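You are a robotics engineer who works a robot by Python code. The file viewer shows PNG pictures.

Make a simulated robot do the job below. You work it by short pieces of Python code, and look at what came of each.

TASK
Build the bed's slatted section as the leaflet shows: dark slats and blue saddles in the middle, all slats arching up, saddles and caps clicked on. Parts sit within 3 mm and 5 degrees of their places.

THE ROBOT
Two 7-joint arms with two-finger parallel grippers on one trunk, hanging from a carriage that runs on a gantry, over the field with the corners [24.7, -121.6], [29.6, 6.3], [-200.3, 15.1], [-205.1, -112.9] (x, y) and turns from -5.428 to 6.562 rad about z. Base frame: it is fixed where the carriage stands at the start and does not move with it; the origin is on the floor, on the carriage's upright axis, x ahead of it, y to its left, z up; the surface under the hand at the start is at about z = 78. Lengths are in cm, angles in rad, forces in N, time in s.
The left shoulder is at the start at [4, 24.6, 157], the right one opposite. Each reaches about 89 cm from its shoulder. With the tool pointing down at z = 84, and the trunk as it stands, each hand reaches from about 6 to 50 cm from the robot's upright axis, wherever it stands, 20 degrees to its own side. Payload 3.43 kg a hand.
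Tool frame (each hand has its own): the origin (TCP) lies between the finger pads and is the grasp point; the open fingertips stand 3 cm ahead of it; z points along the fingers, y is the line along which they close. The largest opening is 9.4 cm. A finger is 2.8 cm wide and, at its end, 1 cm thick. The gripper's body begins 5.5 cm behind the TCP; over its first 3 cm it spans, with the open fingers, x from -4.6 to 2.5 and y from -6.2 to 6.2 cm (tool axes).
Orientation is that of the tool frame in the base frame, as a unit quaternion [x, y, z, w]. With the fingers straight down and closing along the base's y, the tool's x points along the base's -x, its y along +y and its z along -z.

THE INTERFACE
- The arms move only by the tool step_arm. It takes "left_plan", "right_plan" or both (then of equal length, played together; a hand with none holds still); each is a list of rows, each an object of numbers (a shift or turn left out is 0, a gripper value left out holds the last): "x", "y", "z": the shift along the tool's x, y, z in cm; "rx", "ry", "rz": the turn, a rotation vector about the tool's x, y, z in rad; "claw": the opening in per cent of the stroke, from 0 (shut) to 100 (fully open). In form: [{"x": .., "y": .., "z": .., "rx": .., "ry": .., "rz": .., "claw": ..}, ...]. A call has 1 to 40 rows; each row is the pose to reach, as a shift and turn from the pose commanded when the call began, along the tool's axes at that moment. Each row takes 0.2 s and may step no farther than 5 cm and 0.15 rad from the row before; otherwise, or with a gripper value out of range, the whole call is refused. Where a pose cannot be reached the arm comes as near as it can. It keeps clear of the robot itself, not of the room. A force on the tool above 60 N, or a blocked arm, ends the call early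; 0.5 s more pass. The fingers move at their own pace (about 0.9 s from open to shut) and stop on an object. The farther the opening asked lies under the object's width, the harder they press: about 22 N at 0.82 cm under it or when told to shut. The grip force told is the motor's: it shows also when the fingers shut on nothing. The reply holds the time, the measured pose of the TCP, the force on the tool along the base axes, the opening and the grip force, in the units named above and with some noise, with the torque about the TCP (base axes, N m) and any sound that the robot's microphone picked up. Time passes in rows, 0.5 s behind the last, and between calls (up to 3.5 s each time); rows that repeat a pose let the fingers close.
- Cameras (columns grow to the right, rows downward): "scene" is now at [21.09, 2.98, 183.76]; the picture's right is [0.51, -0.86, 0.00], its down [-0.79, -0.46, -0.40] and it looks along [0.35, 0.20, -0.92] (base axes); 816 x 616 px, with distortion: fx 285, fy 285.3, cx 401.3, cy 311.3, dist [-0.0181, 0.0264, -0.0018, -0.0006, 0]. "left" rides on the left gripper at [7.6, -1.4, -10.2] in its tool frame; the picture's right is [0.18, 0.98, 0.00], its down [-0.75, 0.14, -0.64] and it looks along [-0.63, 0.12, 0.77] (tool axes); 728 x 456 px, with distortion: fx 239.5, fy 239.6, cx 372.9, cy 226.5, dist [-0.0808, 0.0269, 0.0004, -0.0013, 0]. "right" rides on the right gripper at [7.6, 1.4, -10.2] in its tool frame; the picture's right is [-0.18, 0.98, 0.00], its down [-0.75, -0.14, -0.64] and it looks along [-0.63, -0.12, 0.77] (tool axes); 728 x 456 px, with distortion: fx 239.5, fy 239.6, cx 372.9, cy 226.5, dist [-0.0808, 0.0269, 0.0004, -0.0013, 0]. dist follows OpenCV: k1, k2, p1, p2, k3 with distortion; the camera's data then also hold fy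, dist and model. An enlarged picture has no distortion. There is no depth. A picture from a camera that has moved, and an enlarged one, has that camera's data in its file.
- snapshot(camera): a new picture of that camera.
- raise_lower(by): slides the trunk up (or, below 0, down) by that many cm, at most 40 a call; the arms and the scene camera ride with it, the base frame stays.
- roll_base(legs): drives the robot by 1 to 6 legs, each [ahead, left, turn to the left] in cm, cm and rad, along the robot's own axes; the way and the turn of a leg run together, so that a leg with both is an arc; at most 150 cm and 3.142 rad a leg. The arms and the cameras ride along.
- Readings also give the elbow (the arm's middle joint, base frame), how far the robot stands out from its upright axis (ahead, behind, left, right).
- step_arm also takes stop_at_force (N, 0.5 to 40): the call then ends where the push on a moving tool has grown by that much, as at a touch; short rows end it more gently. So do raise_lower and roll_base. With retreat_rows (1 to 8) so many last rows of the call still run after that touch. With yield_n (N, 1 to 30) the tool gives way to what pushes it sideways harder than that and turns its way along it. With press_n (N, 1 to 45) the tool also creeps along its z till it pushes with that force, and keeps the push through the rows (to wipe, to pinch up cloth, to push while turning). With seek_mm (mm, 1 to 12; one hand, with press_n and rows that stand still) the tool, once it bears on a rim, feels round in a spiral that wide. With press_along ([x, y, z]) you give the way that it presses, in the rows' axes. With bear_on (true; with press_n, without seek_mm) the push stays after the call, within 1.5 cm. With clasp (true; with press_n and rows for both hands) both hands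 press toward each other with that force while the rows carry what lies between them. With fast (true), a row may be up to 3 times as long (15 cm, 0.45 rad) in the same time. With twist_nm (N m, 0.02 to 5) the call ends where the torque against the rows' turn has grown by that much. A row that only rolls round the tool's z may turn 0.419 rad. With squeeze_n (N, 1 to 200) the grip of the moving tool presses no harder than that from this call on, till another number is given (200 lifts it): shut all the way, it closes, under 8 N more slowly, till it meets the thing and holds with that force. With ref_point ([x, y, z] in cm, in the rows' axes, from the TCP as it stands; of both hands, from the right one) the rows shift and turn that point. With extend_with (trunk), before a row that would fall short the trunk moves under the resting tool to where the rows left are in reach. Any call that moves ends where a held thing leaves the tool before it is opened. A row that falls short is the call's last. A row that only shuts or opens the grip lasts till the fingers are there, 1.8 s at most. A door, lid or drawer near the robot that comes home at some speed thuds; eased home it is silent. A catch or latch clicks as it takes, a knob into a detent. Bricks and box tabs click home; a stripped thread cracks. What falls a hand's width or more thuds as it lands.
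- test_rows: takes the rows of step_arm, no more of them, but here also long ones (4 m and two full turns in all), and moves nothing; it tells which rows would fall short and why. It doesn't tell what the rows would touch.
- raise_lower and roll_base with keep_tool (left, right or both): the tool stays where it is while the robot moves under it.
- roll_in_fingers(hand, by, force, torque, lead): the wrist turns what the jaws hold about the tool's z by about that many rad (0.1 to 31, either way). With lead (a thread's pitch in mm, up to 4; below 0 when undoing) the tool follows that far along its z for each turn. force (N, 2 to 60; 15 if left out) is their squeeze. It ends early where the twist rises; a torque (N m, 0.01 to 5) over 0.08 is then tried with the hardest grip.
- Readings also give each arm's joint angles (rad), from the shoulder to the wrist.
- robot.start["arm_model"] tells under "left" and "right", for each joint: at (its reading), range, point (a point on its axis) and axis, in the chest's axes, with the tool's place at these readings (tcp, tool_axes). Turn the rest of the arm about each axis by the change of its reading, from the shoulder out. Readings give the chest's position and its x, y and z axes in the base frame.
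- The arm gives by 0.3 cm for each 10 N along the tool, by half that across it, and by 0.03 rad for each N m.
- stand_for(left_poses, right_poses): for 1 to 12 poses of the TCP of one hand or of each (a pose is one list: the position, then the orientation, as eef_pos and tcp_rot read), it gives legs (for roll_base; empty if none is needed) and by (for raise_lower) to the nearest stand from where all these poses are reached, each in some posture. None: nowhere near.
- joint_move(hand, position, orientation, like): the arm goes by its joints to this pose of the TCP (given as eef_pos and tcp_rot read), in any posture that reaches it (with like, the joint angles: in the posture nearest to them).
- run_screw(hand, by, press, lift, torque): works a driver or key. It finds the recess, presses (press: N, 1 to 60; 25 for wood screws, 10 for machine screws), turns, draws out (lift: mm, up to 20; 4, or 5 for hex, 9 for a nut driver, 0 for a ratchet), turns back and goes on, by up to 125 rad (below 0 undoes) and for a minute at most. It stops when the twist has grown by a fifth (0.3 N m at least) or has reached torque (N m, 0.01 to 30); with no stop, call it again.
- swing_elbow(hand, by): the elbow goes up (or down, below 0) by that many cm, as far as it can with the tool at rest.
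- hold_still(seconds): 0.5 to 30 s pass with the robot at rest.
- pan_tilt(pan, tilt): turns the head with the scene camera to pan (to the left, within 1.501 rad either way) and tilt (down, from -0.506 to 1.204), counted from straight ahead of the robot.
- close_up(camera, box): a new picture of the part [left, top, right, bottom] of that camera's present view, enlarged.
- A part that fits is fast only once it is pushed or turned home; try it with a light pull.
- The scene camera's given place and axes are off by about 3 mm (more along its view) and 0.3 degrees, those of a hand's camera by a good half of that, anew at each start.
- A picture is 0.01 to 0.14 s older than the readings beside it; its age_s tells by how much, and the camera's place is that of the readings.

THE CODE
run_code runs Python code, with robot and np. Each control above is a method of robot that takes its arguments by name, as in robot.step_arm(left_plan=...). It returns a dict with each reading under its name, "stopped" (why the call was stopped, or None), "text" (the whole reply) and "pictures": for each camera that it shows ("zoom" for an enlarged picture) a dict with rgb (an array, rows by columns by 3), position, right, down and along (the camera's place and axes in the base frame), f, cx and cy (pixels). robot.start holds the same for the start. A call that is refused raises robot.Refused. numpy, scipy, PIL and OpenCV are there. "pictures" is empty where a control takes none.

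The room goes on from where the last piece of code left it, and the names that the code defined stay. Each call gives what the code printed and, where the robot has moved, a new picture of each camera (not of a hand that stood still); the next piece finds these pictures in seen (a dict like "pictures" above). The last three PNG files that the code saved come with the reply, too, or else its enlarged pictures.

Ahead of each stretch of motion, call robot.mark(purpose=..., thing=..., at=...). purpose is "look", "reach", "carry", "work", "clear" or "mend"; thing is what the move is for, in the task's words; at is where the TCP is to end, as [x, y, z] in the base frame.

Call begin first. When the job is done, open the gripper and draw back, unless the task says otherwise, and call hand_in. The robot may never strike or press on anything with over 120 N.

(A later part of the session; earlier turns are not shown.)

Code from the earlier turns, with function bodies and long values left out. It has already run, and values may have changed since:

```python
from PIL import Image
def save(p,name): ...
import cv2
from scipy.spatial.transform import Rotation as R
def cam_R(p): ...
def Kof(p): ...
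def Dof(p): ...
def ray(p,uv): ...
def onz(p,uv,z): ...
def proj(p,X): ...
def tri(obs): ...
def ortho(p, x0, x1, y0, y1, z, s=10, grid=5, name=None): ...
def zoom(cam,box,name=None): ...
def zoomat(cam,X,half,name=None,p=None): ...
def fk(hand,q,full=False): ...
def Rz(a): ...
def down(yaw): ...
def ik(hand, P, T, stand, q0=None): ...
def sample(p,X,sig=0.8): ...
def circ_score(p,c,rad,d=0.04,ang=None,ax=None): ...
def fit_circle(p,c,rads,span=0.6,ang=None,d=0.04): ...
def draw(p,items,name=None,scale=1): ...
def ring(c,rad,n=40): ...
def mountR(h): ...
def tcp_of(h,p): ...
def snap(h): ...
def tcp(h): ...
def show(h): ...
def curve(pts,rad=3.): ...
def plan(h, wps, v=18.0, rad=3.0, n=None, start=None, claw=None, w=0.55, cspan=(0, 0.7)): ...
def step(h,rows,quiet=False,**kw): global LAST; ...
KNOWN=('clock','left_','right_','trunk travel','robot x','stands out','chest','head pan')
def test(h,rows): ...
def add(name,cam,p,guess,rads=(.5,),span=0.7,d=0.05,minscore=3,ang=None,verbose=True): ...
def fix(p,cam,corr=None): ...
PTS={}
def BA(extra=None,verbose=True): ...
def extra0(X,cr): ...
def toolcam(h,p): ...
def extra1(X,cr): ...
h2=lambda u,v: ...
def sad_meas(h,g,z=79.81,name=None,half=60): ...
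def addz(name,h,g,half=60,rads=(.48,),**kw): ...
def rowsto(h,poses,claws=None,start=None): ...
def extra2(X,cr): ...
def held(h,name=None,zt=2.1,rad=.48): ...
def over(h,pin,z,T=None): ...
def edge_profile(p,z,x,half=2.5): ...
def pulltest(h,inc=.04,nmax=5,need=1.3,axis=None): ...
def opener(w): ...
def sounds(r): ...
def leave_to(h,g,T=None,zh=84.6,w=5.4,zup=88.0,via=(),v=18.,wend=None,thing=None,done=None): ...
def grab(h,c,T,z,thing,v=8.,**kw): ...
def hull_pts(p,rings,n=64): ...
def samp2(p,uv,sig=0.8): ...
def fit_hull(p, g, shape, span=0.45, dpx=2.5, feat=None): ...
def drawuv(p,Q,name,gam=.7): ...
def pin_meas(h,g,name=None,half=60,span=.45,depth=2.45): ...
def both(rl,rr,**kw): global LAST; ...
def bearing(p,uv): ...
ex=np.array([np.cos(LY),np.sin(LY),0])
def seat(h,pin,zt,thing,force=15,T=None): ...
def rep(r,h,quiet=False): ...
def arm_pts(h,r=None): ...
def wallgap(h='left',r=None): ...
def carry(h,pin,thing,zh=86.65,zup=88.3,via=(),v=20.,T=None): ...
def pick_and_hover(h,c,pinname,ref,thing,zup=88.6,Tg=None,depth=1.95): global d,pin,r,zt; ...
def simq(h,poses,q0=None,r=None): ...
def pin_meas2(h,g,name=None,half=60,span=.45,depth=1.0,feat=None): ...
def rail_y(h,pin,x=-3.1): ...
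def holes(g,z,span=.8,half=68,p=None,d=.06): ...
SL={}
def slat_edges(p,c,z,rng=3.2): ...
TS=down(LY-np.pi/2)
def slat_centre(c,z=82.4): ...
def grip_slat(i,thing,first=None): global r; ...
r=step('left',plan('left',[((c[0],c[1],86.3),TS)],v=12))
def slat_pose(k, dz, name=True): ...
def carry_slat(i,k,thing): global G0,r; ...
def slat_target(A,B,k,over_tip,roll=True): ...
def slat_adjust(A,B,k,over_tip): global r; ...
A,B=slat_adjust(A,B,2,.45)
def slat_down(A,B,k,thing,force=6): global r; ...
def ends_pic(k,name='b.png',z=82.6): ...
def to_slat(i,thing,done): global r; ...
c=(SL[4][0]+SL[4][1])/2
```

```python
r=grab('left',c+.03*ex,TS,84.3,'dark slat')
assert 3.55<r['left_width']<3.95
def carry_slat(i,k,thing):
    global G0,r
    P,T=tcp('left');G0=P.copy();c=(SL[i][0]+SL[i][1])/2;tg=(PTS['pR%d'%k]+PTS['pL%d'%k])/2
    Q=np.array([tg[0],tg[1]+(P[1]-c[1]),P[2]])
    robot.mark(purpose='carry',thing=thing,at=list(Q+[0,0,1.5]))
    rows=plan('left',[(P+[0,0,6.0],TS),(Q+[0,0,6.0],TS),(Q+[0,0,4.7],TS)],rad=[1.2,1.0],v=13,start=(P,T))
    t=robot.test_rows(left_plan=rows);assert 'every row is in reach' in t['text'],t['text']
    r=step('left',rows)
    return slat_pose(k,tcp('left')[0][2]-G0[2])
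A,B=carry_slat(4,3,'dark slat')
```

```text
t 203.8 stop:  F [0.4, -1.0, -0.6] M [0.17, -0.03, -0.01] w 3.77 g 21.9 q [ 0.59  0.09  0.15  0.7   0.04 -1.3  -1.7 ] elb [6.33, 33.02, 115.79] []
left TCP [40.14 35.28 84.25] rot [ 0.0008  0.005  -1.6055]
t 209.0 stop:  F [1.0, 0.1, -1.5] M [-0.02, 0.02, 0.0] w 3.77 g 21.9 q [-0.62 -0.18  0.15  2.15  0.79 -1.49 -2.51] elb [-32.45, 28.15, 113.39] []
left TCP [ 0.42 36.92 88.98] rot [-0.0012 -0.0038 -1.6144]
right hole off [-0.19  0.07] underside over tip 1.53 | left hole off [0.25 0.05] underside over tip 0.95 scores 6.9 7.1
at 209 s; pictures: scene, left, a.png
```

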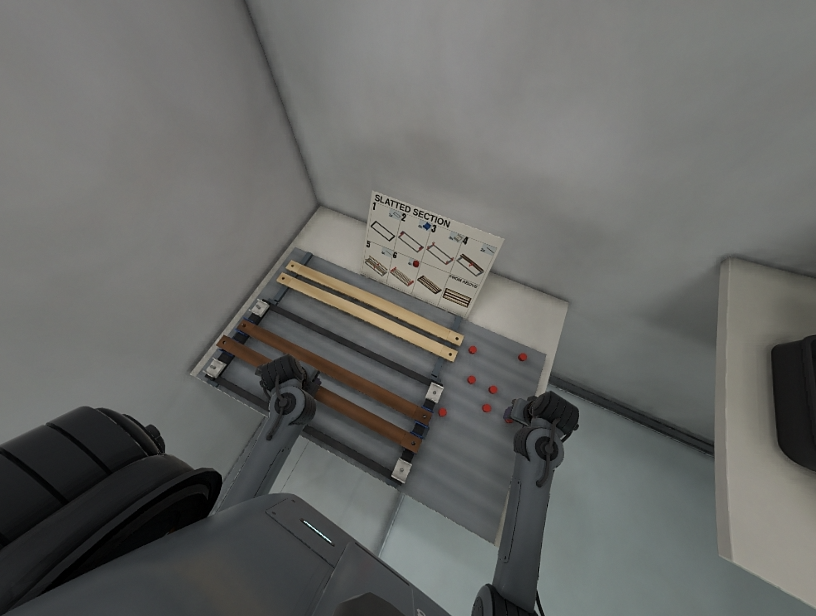

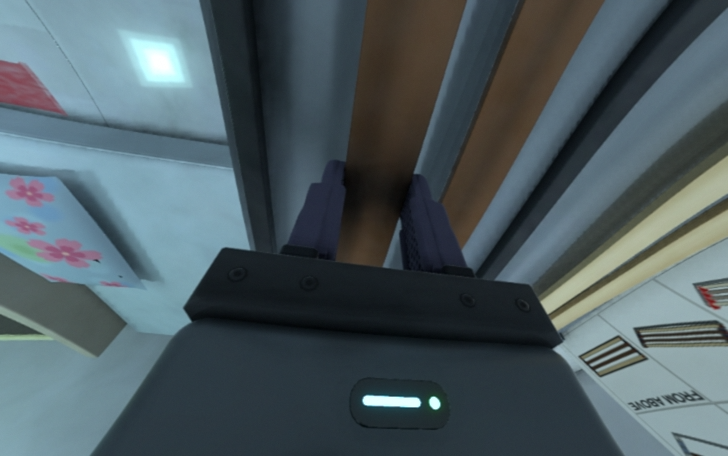

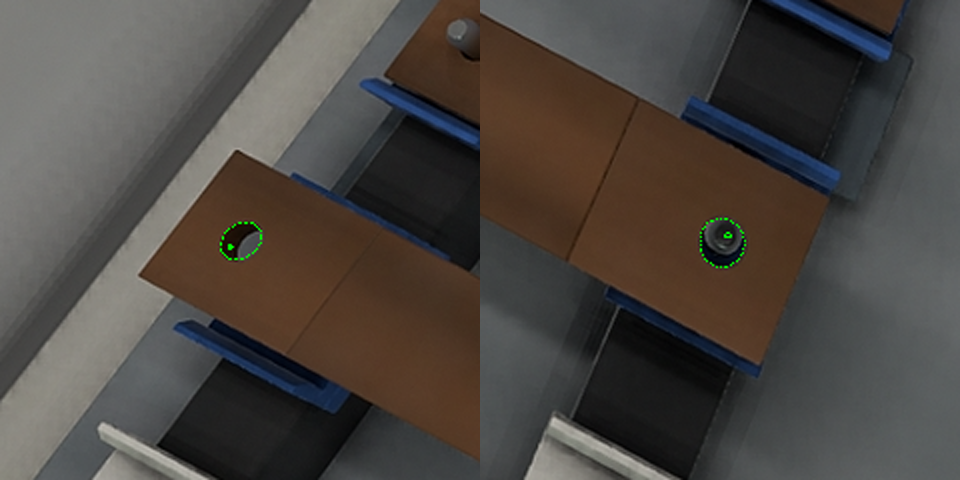

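```python
def aligned(A,B,k,tol=.24):
    return np.linalg.norm((A-PTS['pR%d'%k])[:2])<tol and np.linalg.norm((B-PTS['pL%d'%k])[:2])<tol and abs(A[2]-B[2])<.6
A,B=slat_adjust(A,B,3,.45)
if aligned(A,B,3):
    dz=slat_down(A,B,3,'dark slat');ends_pic(3)
```

```text
t 210.2 stop:  F [0.0, -0.1, -2.2] M [-0.03, 0.01, 0.02] w 3.77 g 21.5 q [-0.59 -0.18  0.13  2.12  0.91 -1.47 -2.6 ] elb [-31.9, 28.38, 112.93] []
left TCP [ 0.21 36.89 88.18] rot [ 0.0021  0.0052 -1.6065]
right hole off [0.03 0.06] underside over tip 0.29 | left hole off [-0.13  0.06] underside over tip 0.59 scores 6.8 7.0
t 211.6 stop:  F [0.6, 0.9, -1.6] M [-0.01, 0.0, 0.0] w 3.77 g 21.7 q [-0.54 -0.18  0.11  2.09  1.17 -1.46 -2.84] elb [-30.16, 28.01, 112.07] []
left TCP [ 0.17 36.78 87.91] rot [-0.0008  0.0042 -1.6053]
lift since grip 3.66 (seated: about 1.52)
at 212 s; pictures: scene, left, a.png, b.png
```

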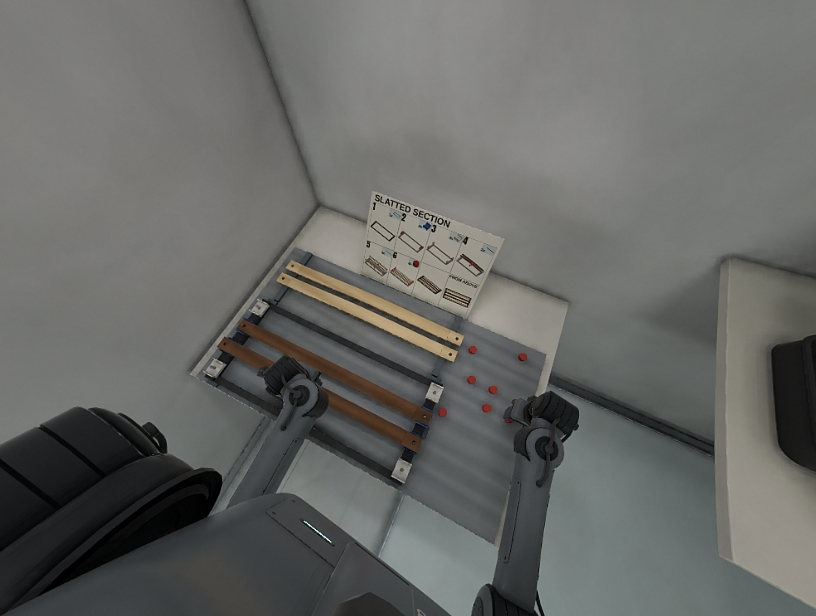

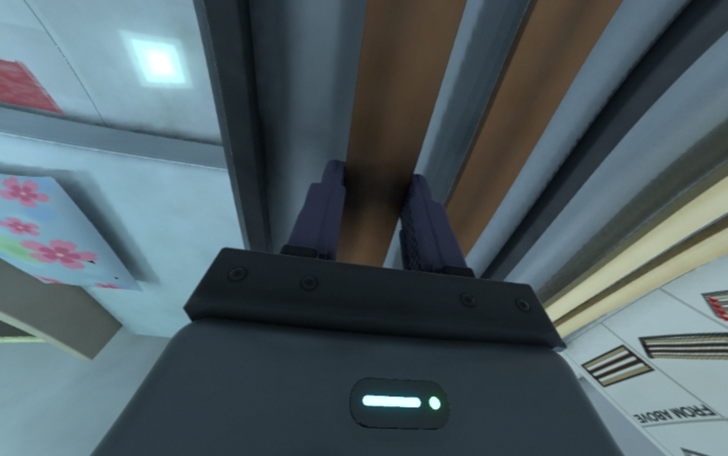

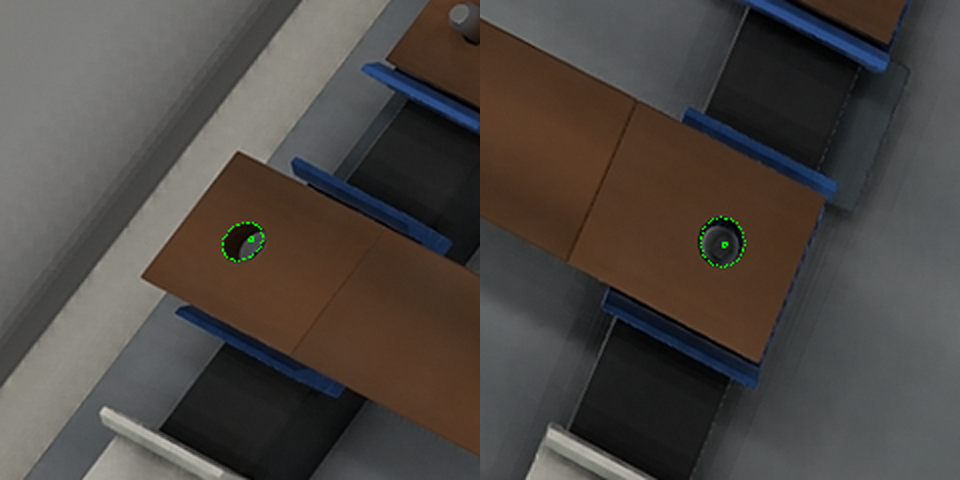

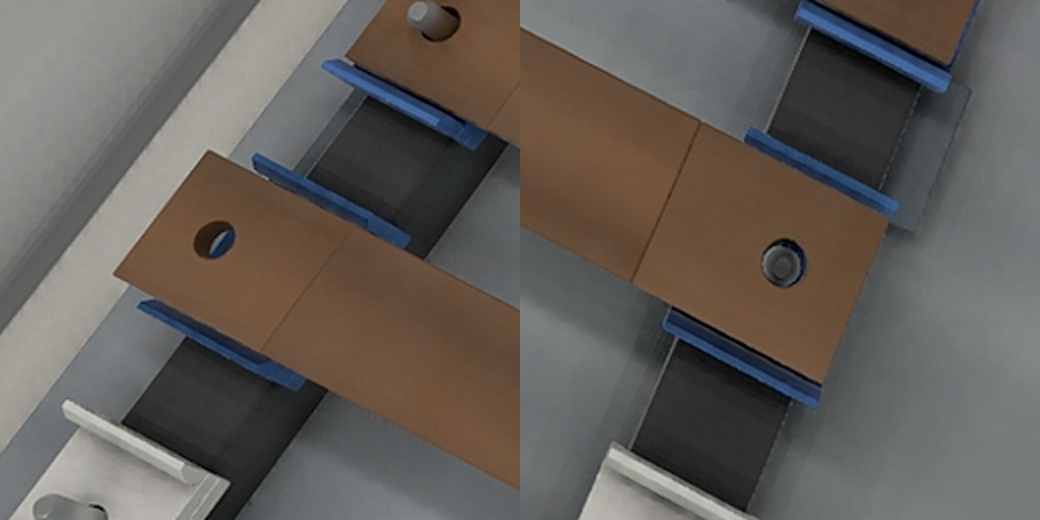

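```python
print([l for l in r['text'].split('\n') if not l.startswith(KNOWN)])
A,B=slat_pose(3,tcp('left')[0][2]-G0[2])
Q,T=slat_target(A,B,3,0,roll=False)
test('left',rowsto('left',[(Q+[0,0,z],T) for z in(0,-.3,-.6,-1,-1.5,-2,-2.4)]))
```

```text
["left hand out of reach, approached as far as the arm can: row 4 (row 4: the arm would meet the robot's body; short by 0.4 cm and 0.0 rad)", "left joints allow a turn about the tool's z of: [0.0, -6.109]"]
right hole off [0.02 0.01] underside over tip 0.13 | left hole off [-0.07  0.01] underside over tip 0.21 scores 7.0 7.8
left hand would fall short: row 2, 3, 4, 5, 6, 7 (row 2: the arm would meet the robot's body; short by 0.5 cm and 0.0 rad; another posture of the arm reaches the last pose; with extend_with the robot looks for a place from which the rows are in reach)
at 212 s; pictures: scene, a.png
```

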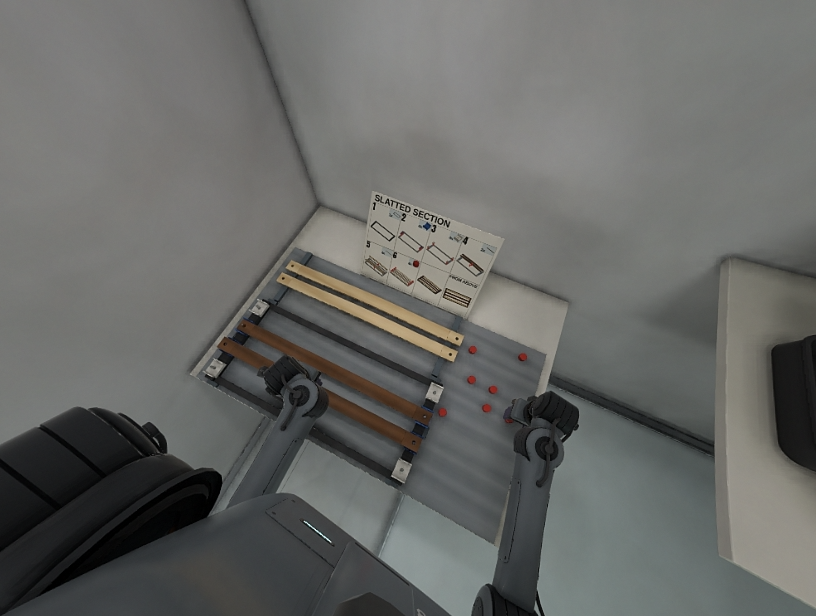

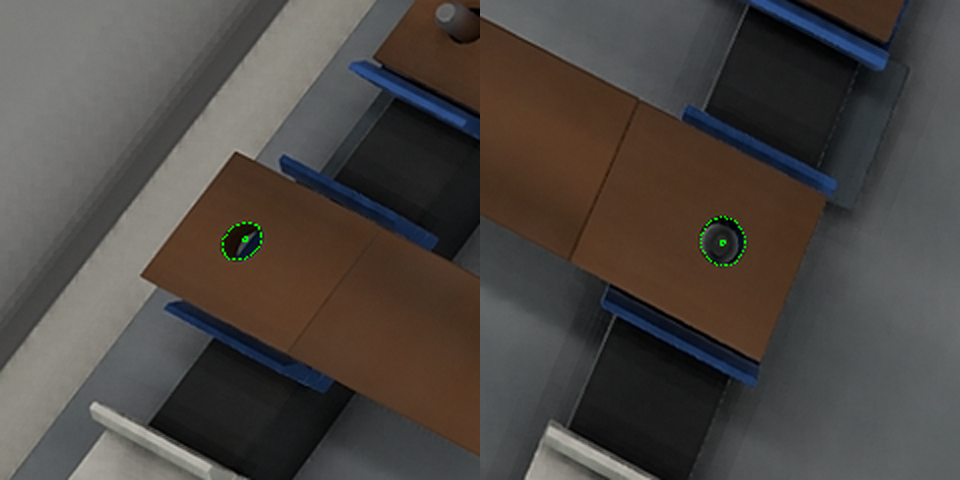

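```python
robot.mark(purpose='carry',thing='dark slat',at=[0.2,36.8,85.8])
r=robot.raise_lower(by=-2.5,stop_at_force=5);LAST=r;rep(r,'left');print(r['chest position'])
print('lift since grip',tcp('left')[0][2]-G0[2]);ends_pic(3)
```

```text
t 213.7 stop: the force on the tool changed by as much as was asked; the commanded pose i F [0.7, 0.1, -0.6] M [-0.03, -0.03, -0.01] w 3.77 g 22.1 q [-0.53 -0.18  0.11  2.08  1.22 -1.46 -2.88] elb [-30.27, 27.9, 109.94] []
left TCP [ 0.3  36.84 85.75] rot [ 0.0012  0.0032 -1.6055]
[-22.17, 7.98, 140.2]
lift since grip 1.4987030496225486
at 214 s; pictures: scene, right, left, b.png
```

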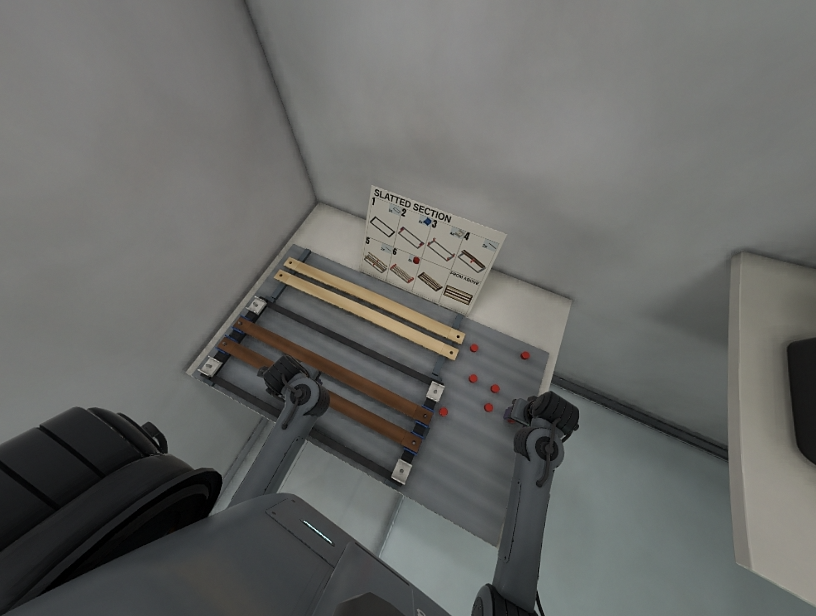

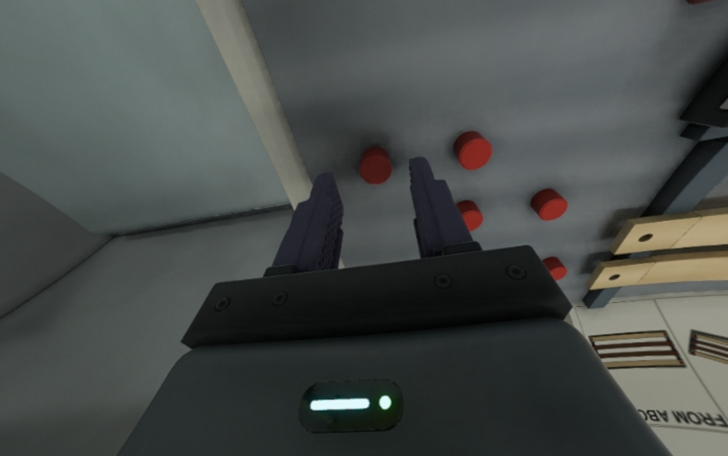

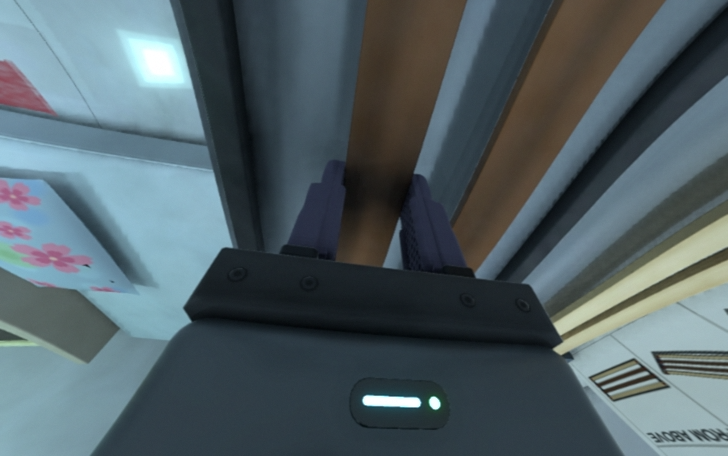

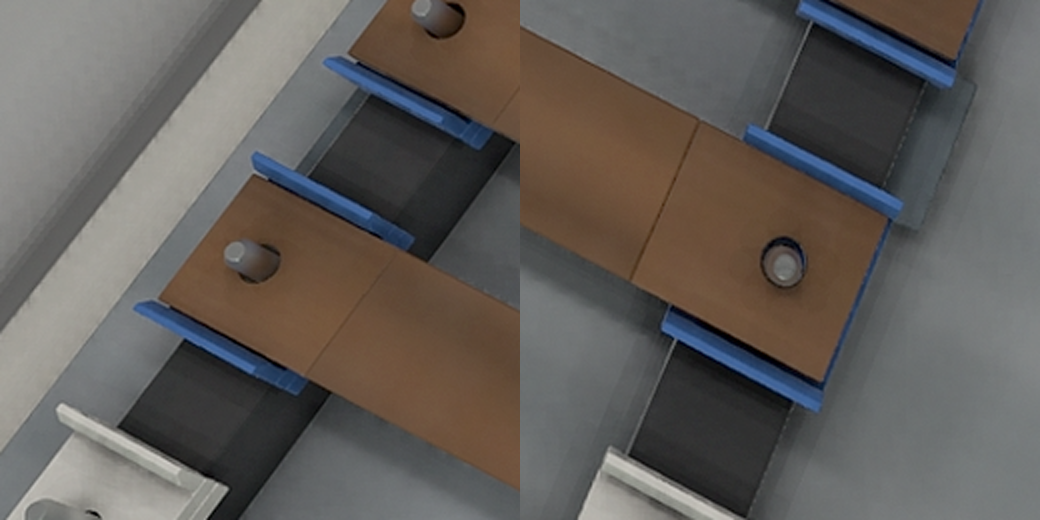

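```python
for i in(2,3):
    a,sa,_=holes(PTS['sR%d'%i],81.06);b,sb,_=holes(PTS['sL%d'%i],81.06);print(i,a-SL[i][0],b-SL[i][1],sa,sb);SL[i]=(a,b)
to_slat(3,'light slat','dark slat')
c=(SL[3][0]+SL[3][1])/2;m=slat_centre(c)
```

```text
2 [-0.01  0.02  0.  ] [0.   0.02 0.  ] 12.42260449562774 10.342257185632294
3 [0.   0.02 0.  ] [0.   0.01 0.  ] 12.727744336808959 10.877597375325058
opened 4.77 []
t 217.9 stop:  F [0.0, -0.8, 0.2] M [0.0, 0.02, 0.01] w 4.77 g 0.1 q [ 0.39  0.    0.11  1.14  0.82 -1.52 -2.41] elb [0.53, 30.49, 109.96] []
left TCP [34.06 35.44 86.52] rot [ 0.001   0.0009 -1.6086]
slat centre offset -0.06 width 3.76
at 218 s; pictures: scene, left, 602_zoom.png, 604_zoom.png, 611_zoom.png
```

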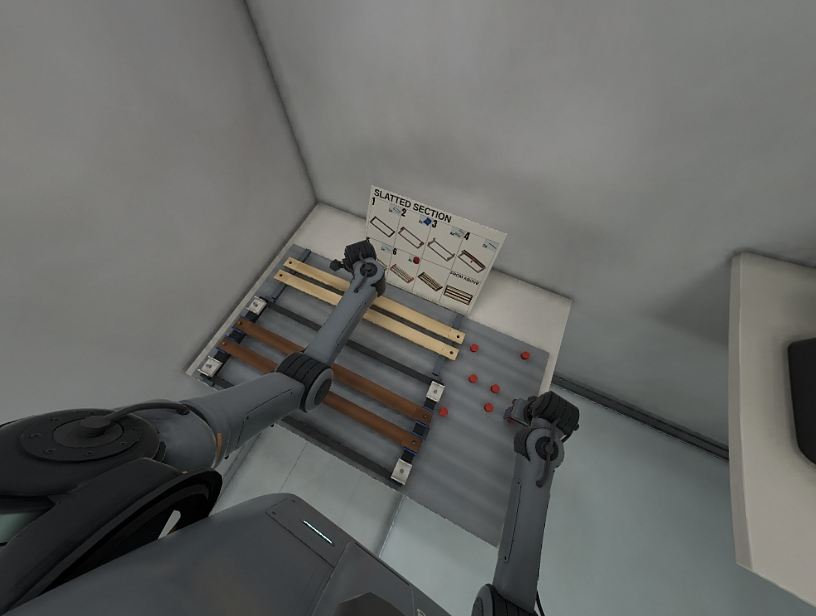

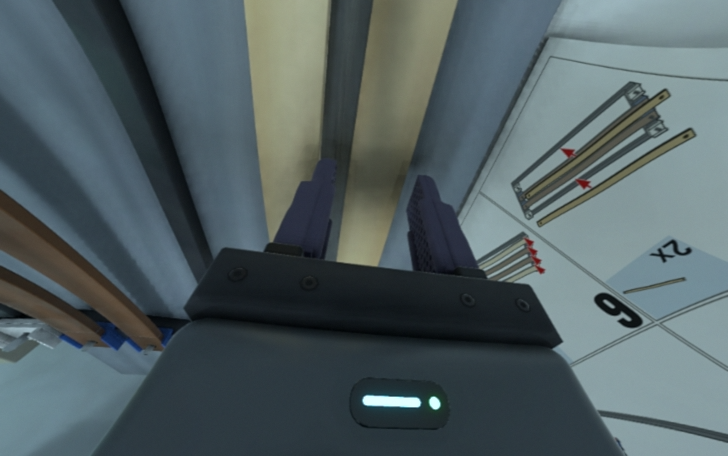

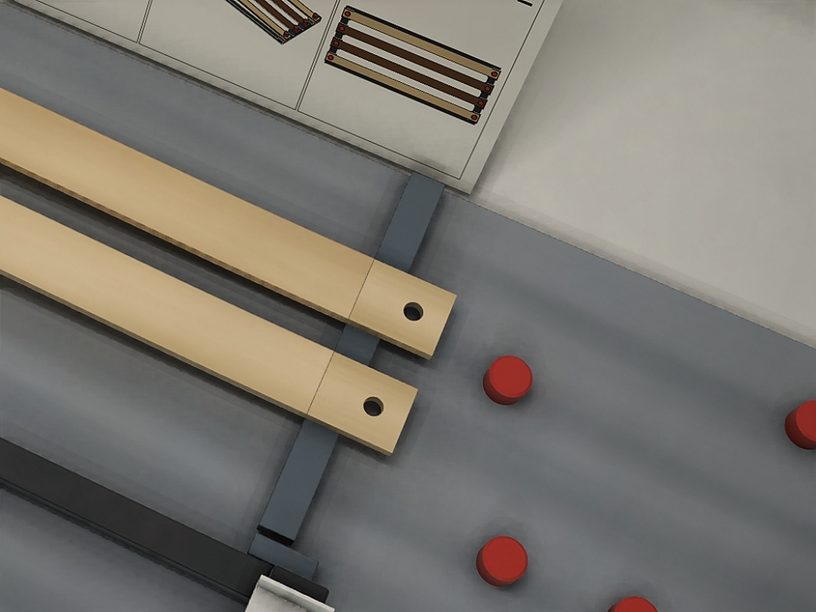

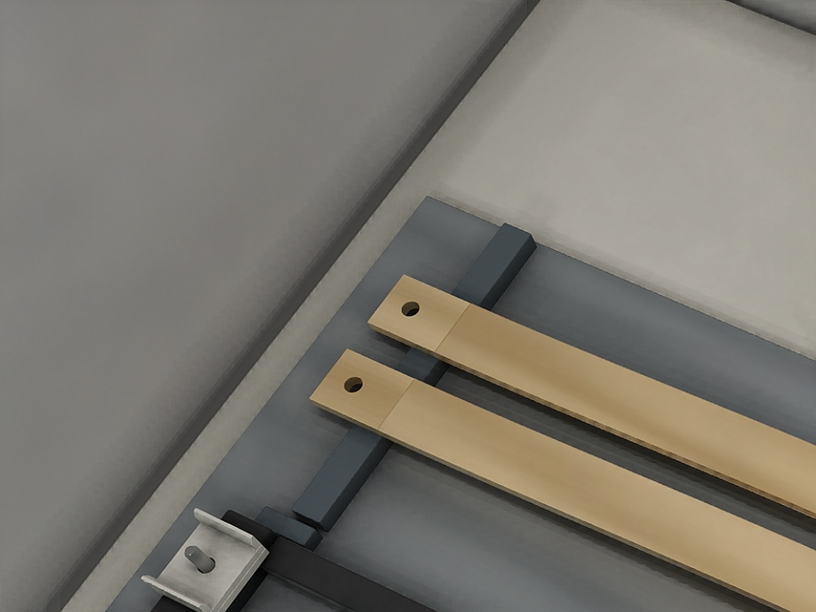

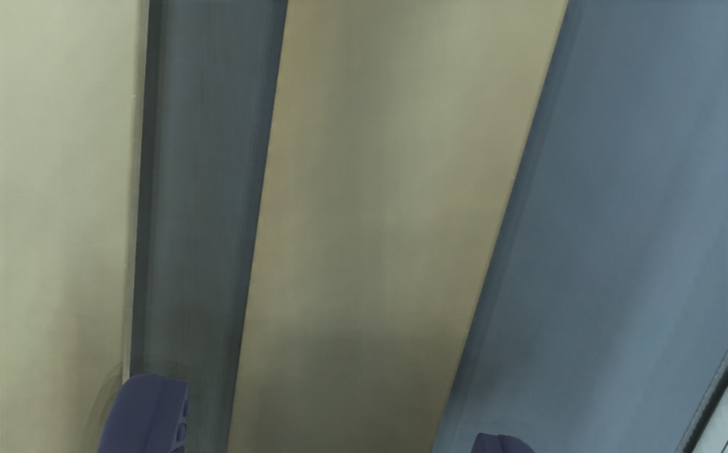

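```python
r=grab('left',c+m*ex,TS,84.3,'light slat')
assert 3.55<r['left_width']<3.95
A,B=carry_slat(3,1,'light slat')
```

```text
t 220.0 stop:  F [-0.4, 0.4, -0.1] M [0.01, -0.01, 0.03] w 3.76 g 21.8 q [ 0.41 -0.03  0.18  1.06  0.76 -1.43 -2.39] elb [1.19, 29.47, 110.43] []
left TCP [34.31 35.24 84.34] rot [ 0.0013  0.0018 -1.607 ]
t 223.0 stop:  F [-0.2, 0.1, -2.2] M [-0.01, 0.02, 0.02] w 3.76 g 22.5 q [-0.19  0.18 -0.1   1.87  1.05 -1.76 -2.4 ] elb [-17.62, 37.89, 106.8] []
left TCP [15.43 36.33 88.81] rot [-0.0032 -0.003  -1.6106]
right hole off [-0.09  0.23] underside over tip 0.96 | left hole off [0.08 0.19] underside over tip 1.01 scores 12.4 10.4
at 223 s; pictures: scene, left, a.png
```

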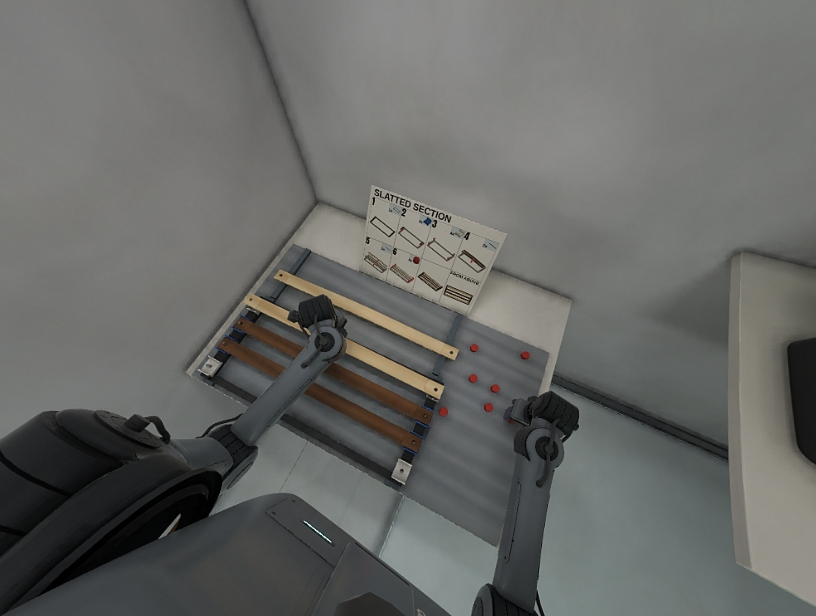

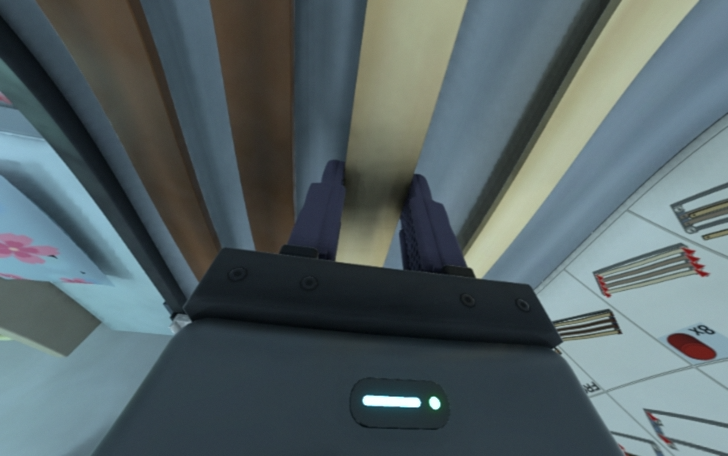

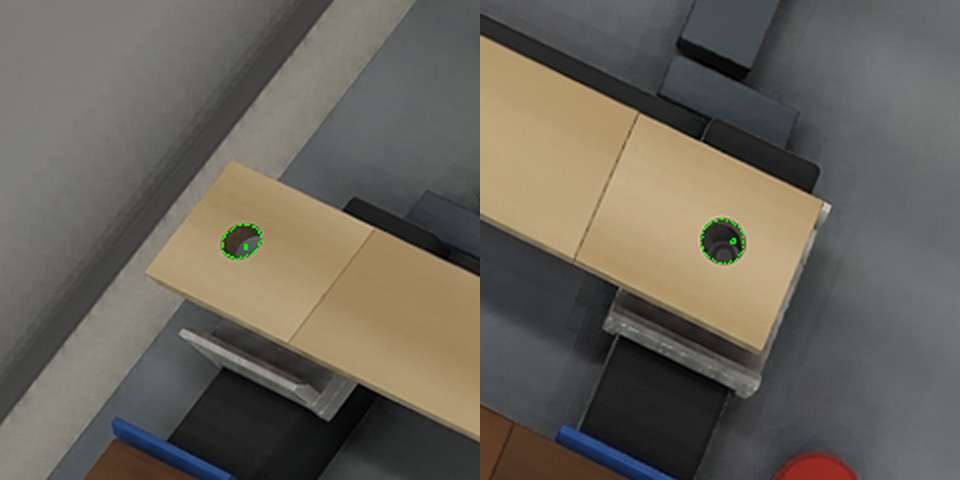

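```python
A,B=slat_adjust(A,B,1,.4)
if aligned(A,B,1):
    dz=slat_down(A,B,1,'light slat');ends_pic(1)
```

```text
t 224.0 stop:  F [0.2, -0.5, -1.5] M [0.0, -0.01, 0.04] w 3.76 g 21.6 q [-0.18  0.16 -0.09  1.86  1.05 -1.74 -2.41] elb [-17.47, 37.38, 106.83] []
left TCP [15.28 36.23 88.28] rot [-0.0031 -0.0038 -1.6114]
right hole off [-0.02  0.08] underside over tip 0.48 | left hole off [0.2  0.04] underside over tip 0.44 scores 12.9 10.5
t 227.2 stop: stopped in row 13 (left hand): the force on the tool changed by as much as  F [-0.7, -1.1, 1.2] M [0.19, 0.01, -0.1] w 3.76 g 22.0 q [-0.18  0.06 -0.02  1.79  1.03 -1.64 -2.48] elb [-17.92, 34.23, 106.16] []
left TCP [15.13 35.88 85.9 ] rot [-0.0025 -0.0017 -1.6062]
lift since grip 1.56 (seated: about 1.52)
at 227 s; pictures: scene, left, a.png, b.png
```

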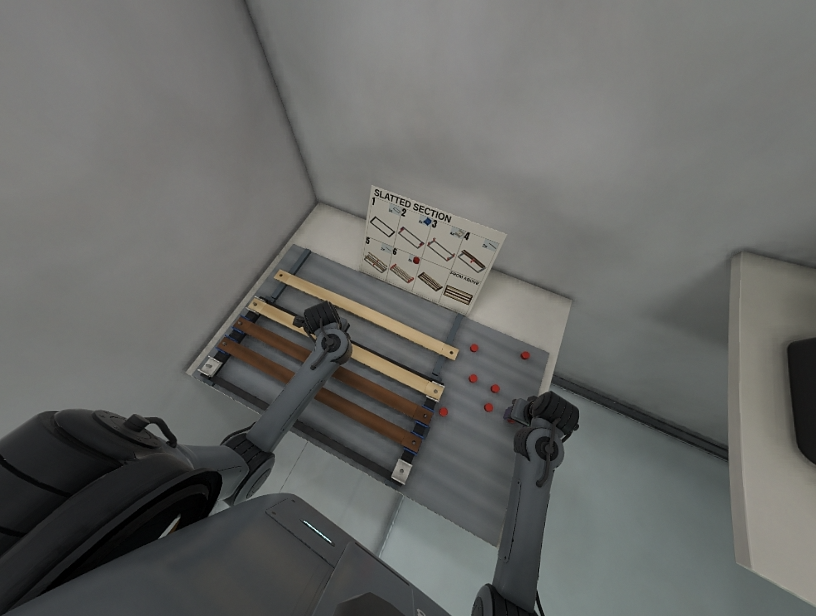

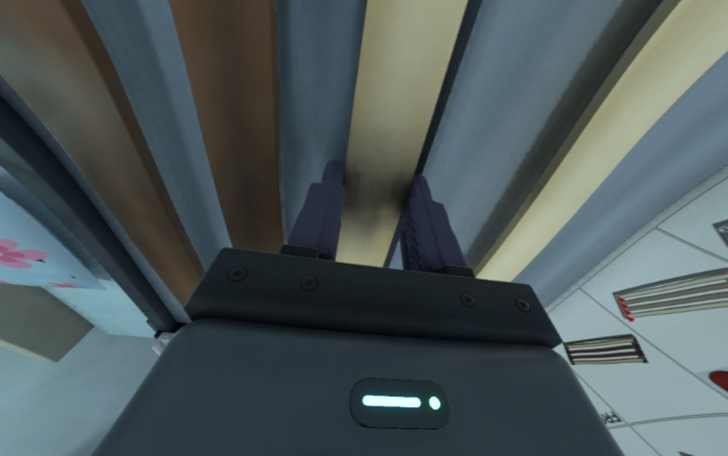

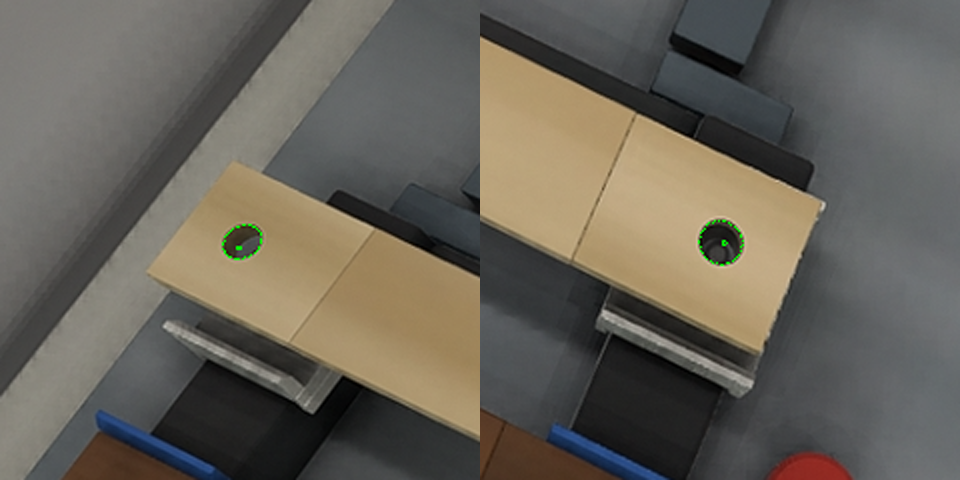

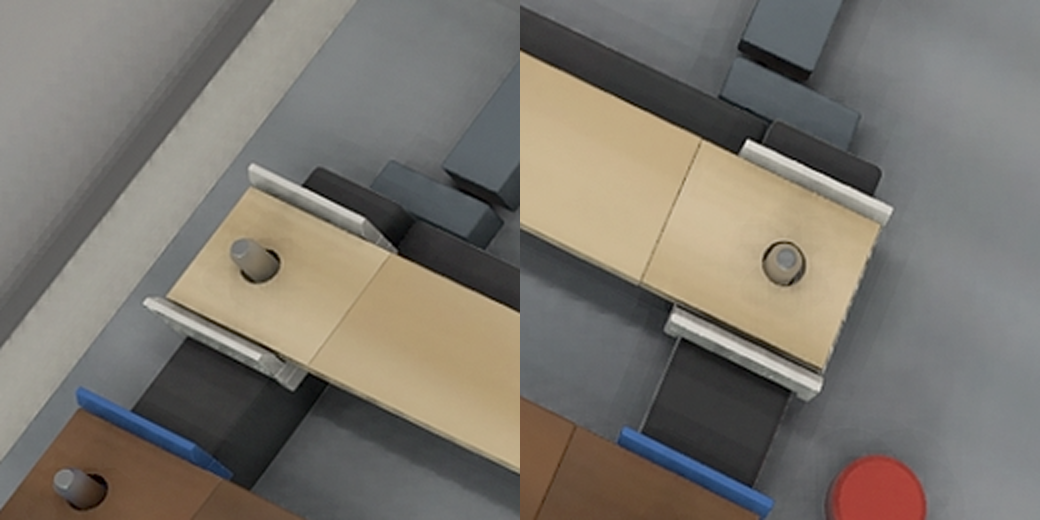

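```python
to_slat(2,'light slat','light slat')
c=(SL[2][0]+SL[2][1])/2;m=slat_centre(c);assert abs(m)<.3
r=grab('left',c+m*ex,TS,84.3,'light slat')
assert 3.55<r['left_width']<3.95
P,T=tcp('left');G0=P.copy();yoff=P[1]-c[1];tg=(PTS['pR4']+PTS['pL4'])/2
robot.mark(purpose='carry',thing='light slat',at=[tg[0],tg[1],85.8])
r=step('left',plan('left',[(P+[0,0,6.0],TS),(P+[0,0,6.0]-16*ex,TS)],rad=1.2,v=13))
r=robot.roll_base(legs=[[-17.9,-1.8,0]]);LAST=r;rep(r,'left');print(r['chest position'],r['chest axes'])
```

```text
opened 4.76 []
t 230.0 stop:  F [0.2, -0.2, 0.1] M [-0.06, 0.01, -0.02] w 4.76 g 0.1 q [ 0.21  0.03  0.05  1.37  0.9  -1.59 -2.44] elb [-4.97, 32.1, 107.82] []
left TCP [28.53 35.95 86.23] rot [-0.0008 -0.0025 -1.6036]
slat centre offset -0.06 width 3.75
t 232.1 stop:  F [0.1, -0.2, 0.3] M [-0.1, -0.04, 0.02] w 3.74 g 21.8 q [ 0.21 -0.02  0.11  1.33  0.86 -1.52 -2.46] elb [-4.75, 30.54, 107.58] []
left TCP [28.37 35.71 84.36] rot [-0.0003 -0.0011 -1.6158]
t 234.9 stop:  F [0.0, -0.8, -0.8] M [0.04, 0.02, 0.02] w 3.74 g 21.9 q [-0.27  0.26 -0.16  1.99  1.1  -1.8  -2.35] elb [-19.87, 40.76, 107.5] []
left TCP [12.39 36.19 90.53] rot [-0.0005  0.0008 -1.6056]
t 236.9 stop:  F [0.3, -0.9, -1.4] M [-0.01, 0.0, 0.01] w 3.74 g 22.2 q [-0.27  0.26 -0.16  1.99  1.1  -1.8  -2.35] elb [-37.73, 40.95, 107.75] []
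left TCP [-5.33 36.52 90.37] rot [ 0.0003 -0.0004 -1.6085]
[-40.12, 8.38, 140.17] [[0.9924, -0.123, 0.0001], [0.123, 0.9924, 0.0], [-0.0001, 0.0, 1.0]]
at 237 s; pictures: scene, right, left, 651_zoom.png
```

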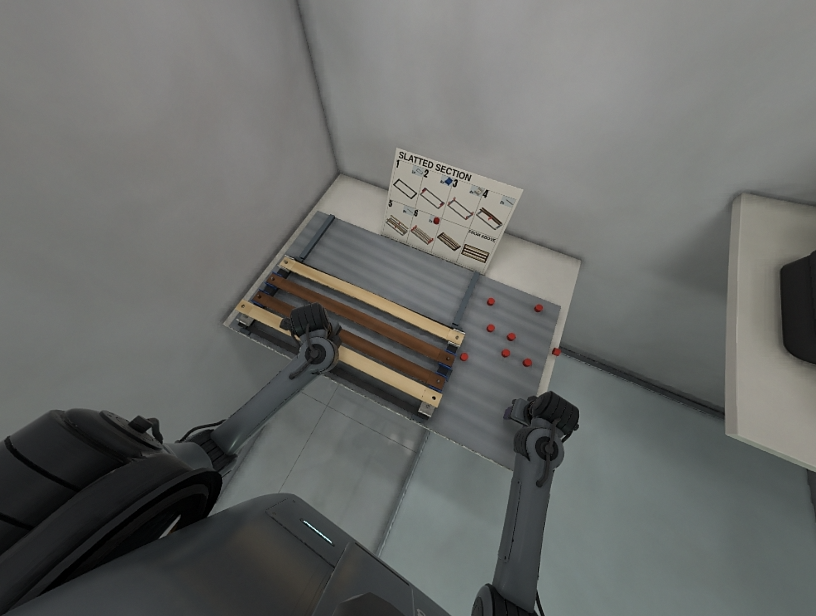

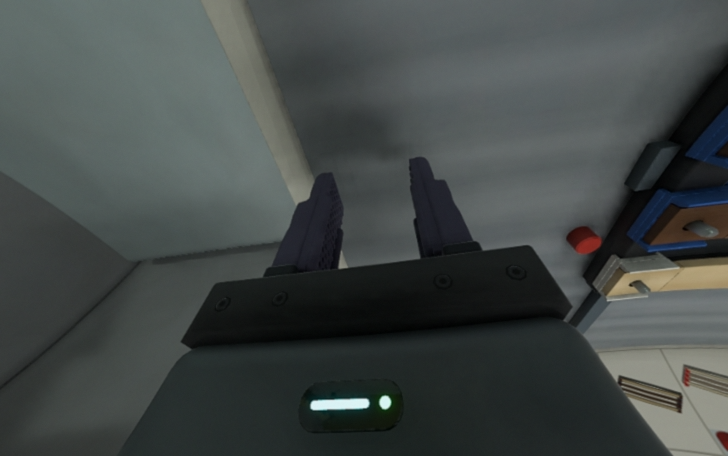

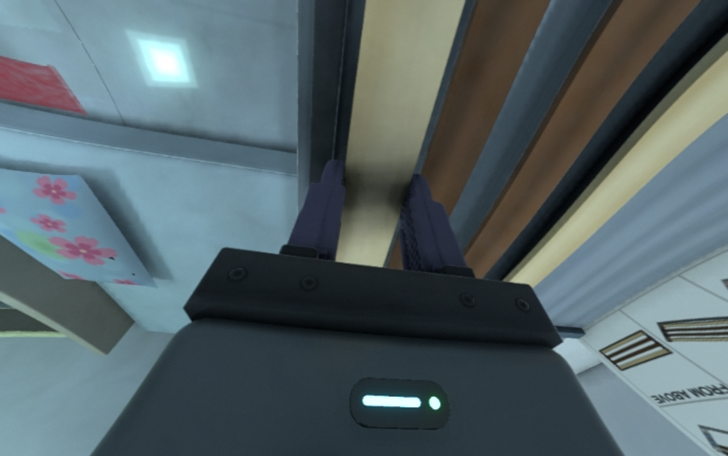

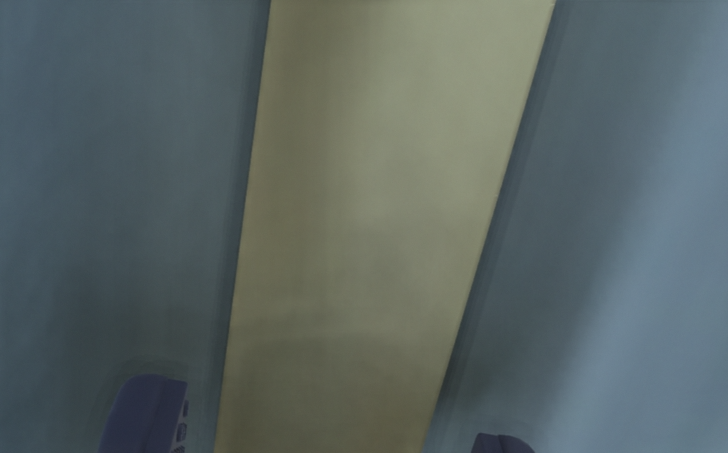

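```python
S6=snap('scene')
V6={'caps':zoom('scene',[450,285,575,380]),'counter':zoom('scene',[690,170,816,480])}
ims=[]
for n in('pR4','pL4','pR3','pL3'):
    p=fix(zoomat('scene',PTS[n],68),'scene');c,s,Q=fit_hull(p,PTS[n],[(0,.22),(-.4,.40),(-1.9 if n[2]=='4' else -1.1,.40)],span=.4,dpx=1.5);print(n,c-PTS[n],round(s,1))
    im=drawuv(p,np.vstack([Q]),None);u,v=proj(p,c)[0].astype(int);ims.append(cv2.resize(im[v-50:v+50,u-50:u+50],None,fx=2.6,fy=2.6,interpolation=cv2.INTER_CUBIC))
Image.fromarray(np.hstack(ims)).save('b.png')
P,T=tcp('left');Q=np.array([tg[0],tg[1]+yoff,G0[2]+4.7])
r=step('left',plan('left',[(Q+[0,0,.9],TS),(Q,TS)],rad=.8,v=6))
A,B=slat_pose(4,tcp('left')[0][2]-G0[2])
```

```text
pR4 [0.09 0.05 0.  ] 7.1
pL4 [-0.11 -0.12  0.  ] 7.6
pR3 [0.01 0.13 0.  ] 5.8
pL3 [-0.04  0.09  0.  ] 5.4
t 238.3 stop:  F [0.1, -0.8, -1.7] M [0.01, 0.0, -0.01] w 3.74 g 21.9 q [-0.32  0.2  -0.11  1.99  1.11 -1.74 -2.43] elb [-39.7, 39.52, 107.44] []
left TCP [-7.4  37.02 89.  ] rot [-0.0004  0.0016 -1.6095]
right hole off [-0.06  0.06] underside over tip 1.12 | left hole off [-0.32  0.03] underside over tip 1.19 scores 12.2 9.7
at 238 s; pictures: scene, left, b.png, a.png
```

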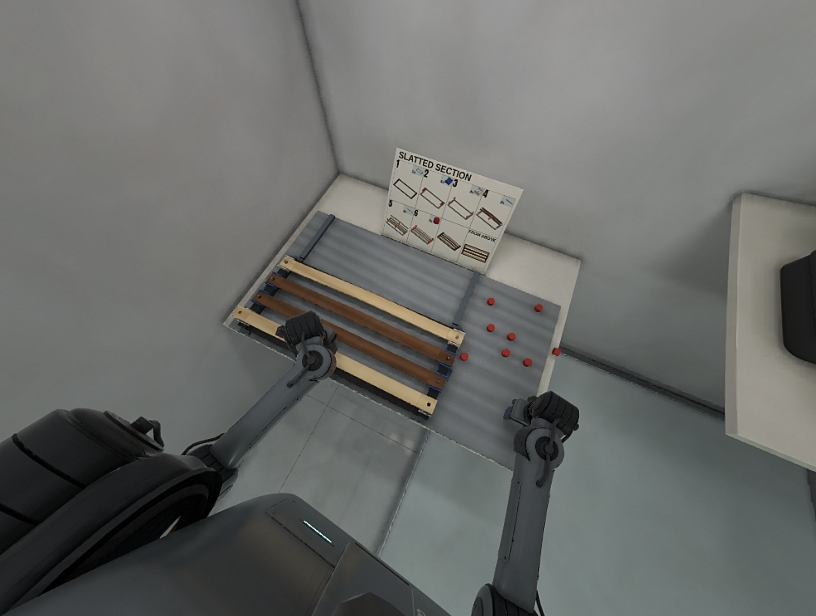

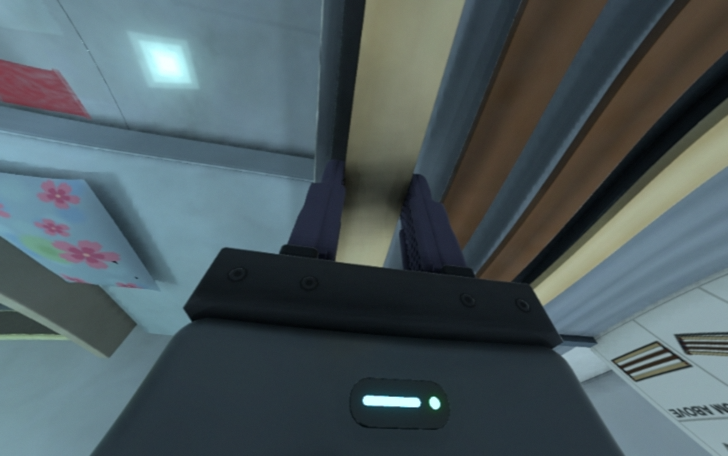

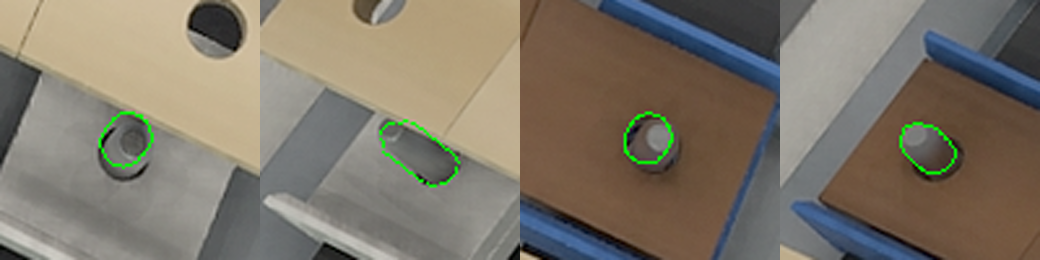

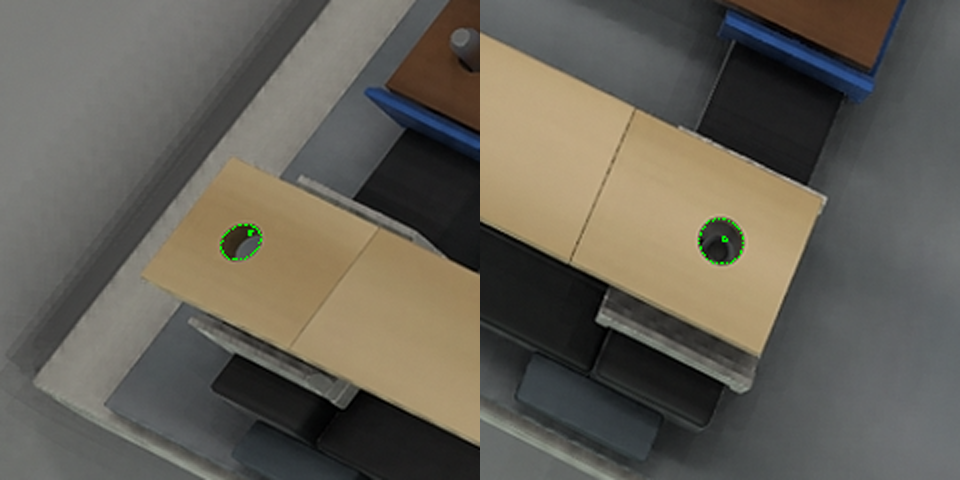

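```python
for n in('pR3','pR2','pL3','pL2'):
    p=fix(zoomat('scene',PTS[n],68),'scene');c,s,Q=fit_hull(p,PTS[n],[(0,.25)],span=.3,dpx=1.2,feat=lambda a:a[...,2]);print(n,c-PTS[n],round(s,1))
A,B=slat_adjust(A,B,4,.4)
if aligned(A,B,4):
    dz=slat_down(A,B,4,'light slat');ends_pic(4)
```

```text
pR3 [-0.06 -0.04  0.  ] 6.4
pR2 [-0.06 -0.02  0.  ] 7.1
pL3 [-0.09  0.01  0.  ] 5.9
pL2 [-0.11 -0.01  0.  ] 5.6
t 239.1 stop:  F [-0.2, 0.6, -0.9] M [-0.01, 0.01, 0.01] w 3.74 g 22.0 q [-0.31  0.17 -0.09  1.97  1.11 -1.72 -2.45] elb [-39.5, 38.71, 107.39] []
left TCP [-7.03 37.13 88.43] rot [-0.0003  0.0016 -1.6093]
right hole off [0.15 0.08] underside over tip 0.66 | left hole off [-0.05  0.04] underside over tip 0.51 scores 12.2 9.7
t 242.0 stop: stopped in row 12 (left hand): the force on the tool changed by as much as  F [-0.4, -0.1, 0.5] M [-0.02, 0.01, 0.17] w 3.74 g 21.8 q [-0.3   0.05 -0.01  1.9   1.09 -1.62 -2.55] elb [-39.78, 34.7, 106.96] []
left TCP [-7.17 37.01 85.96] rot [ 0.0001  0.     -1.6139]
lift since grip 1.6 (seated: about 1.52)
at 242 s; pictures: scene, left, a.png, b.png
```

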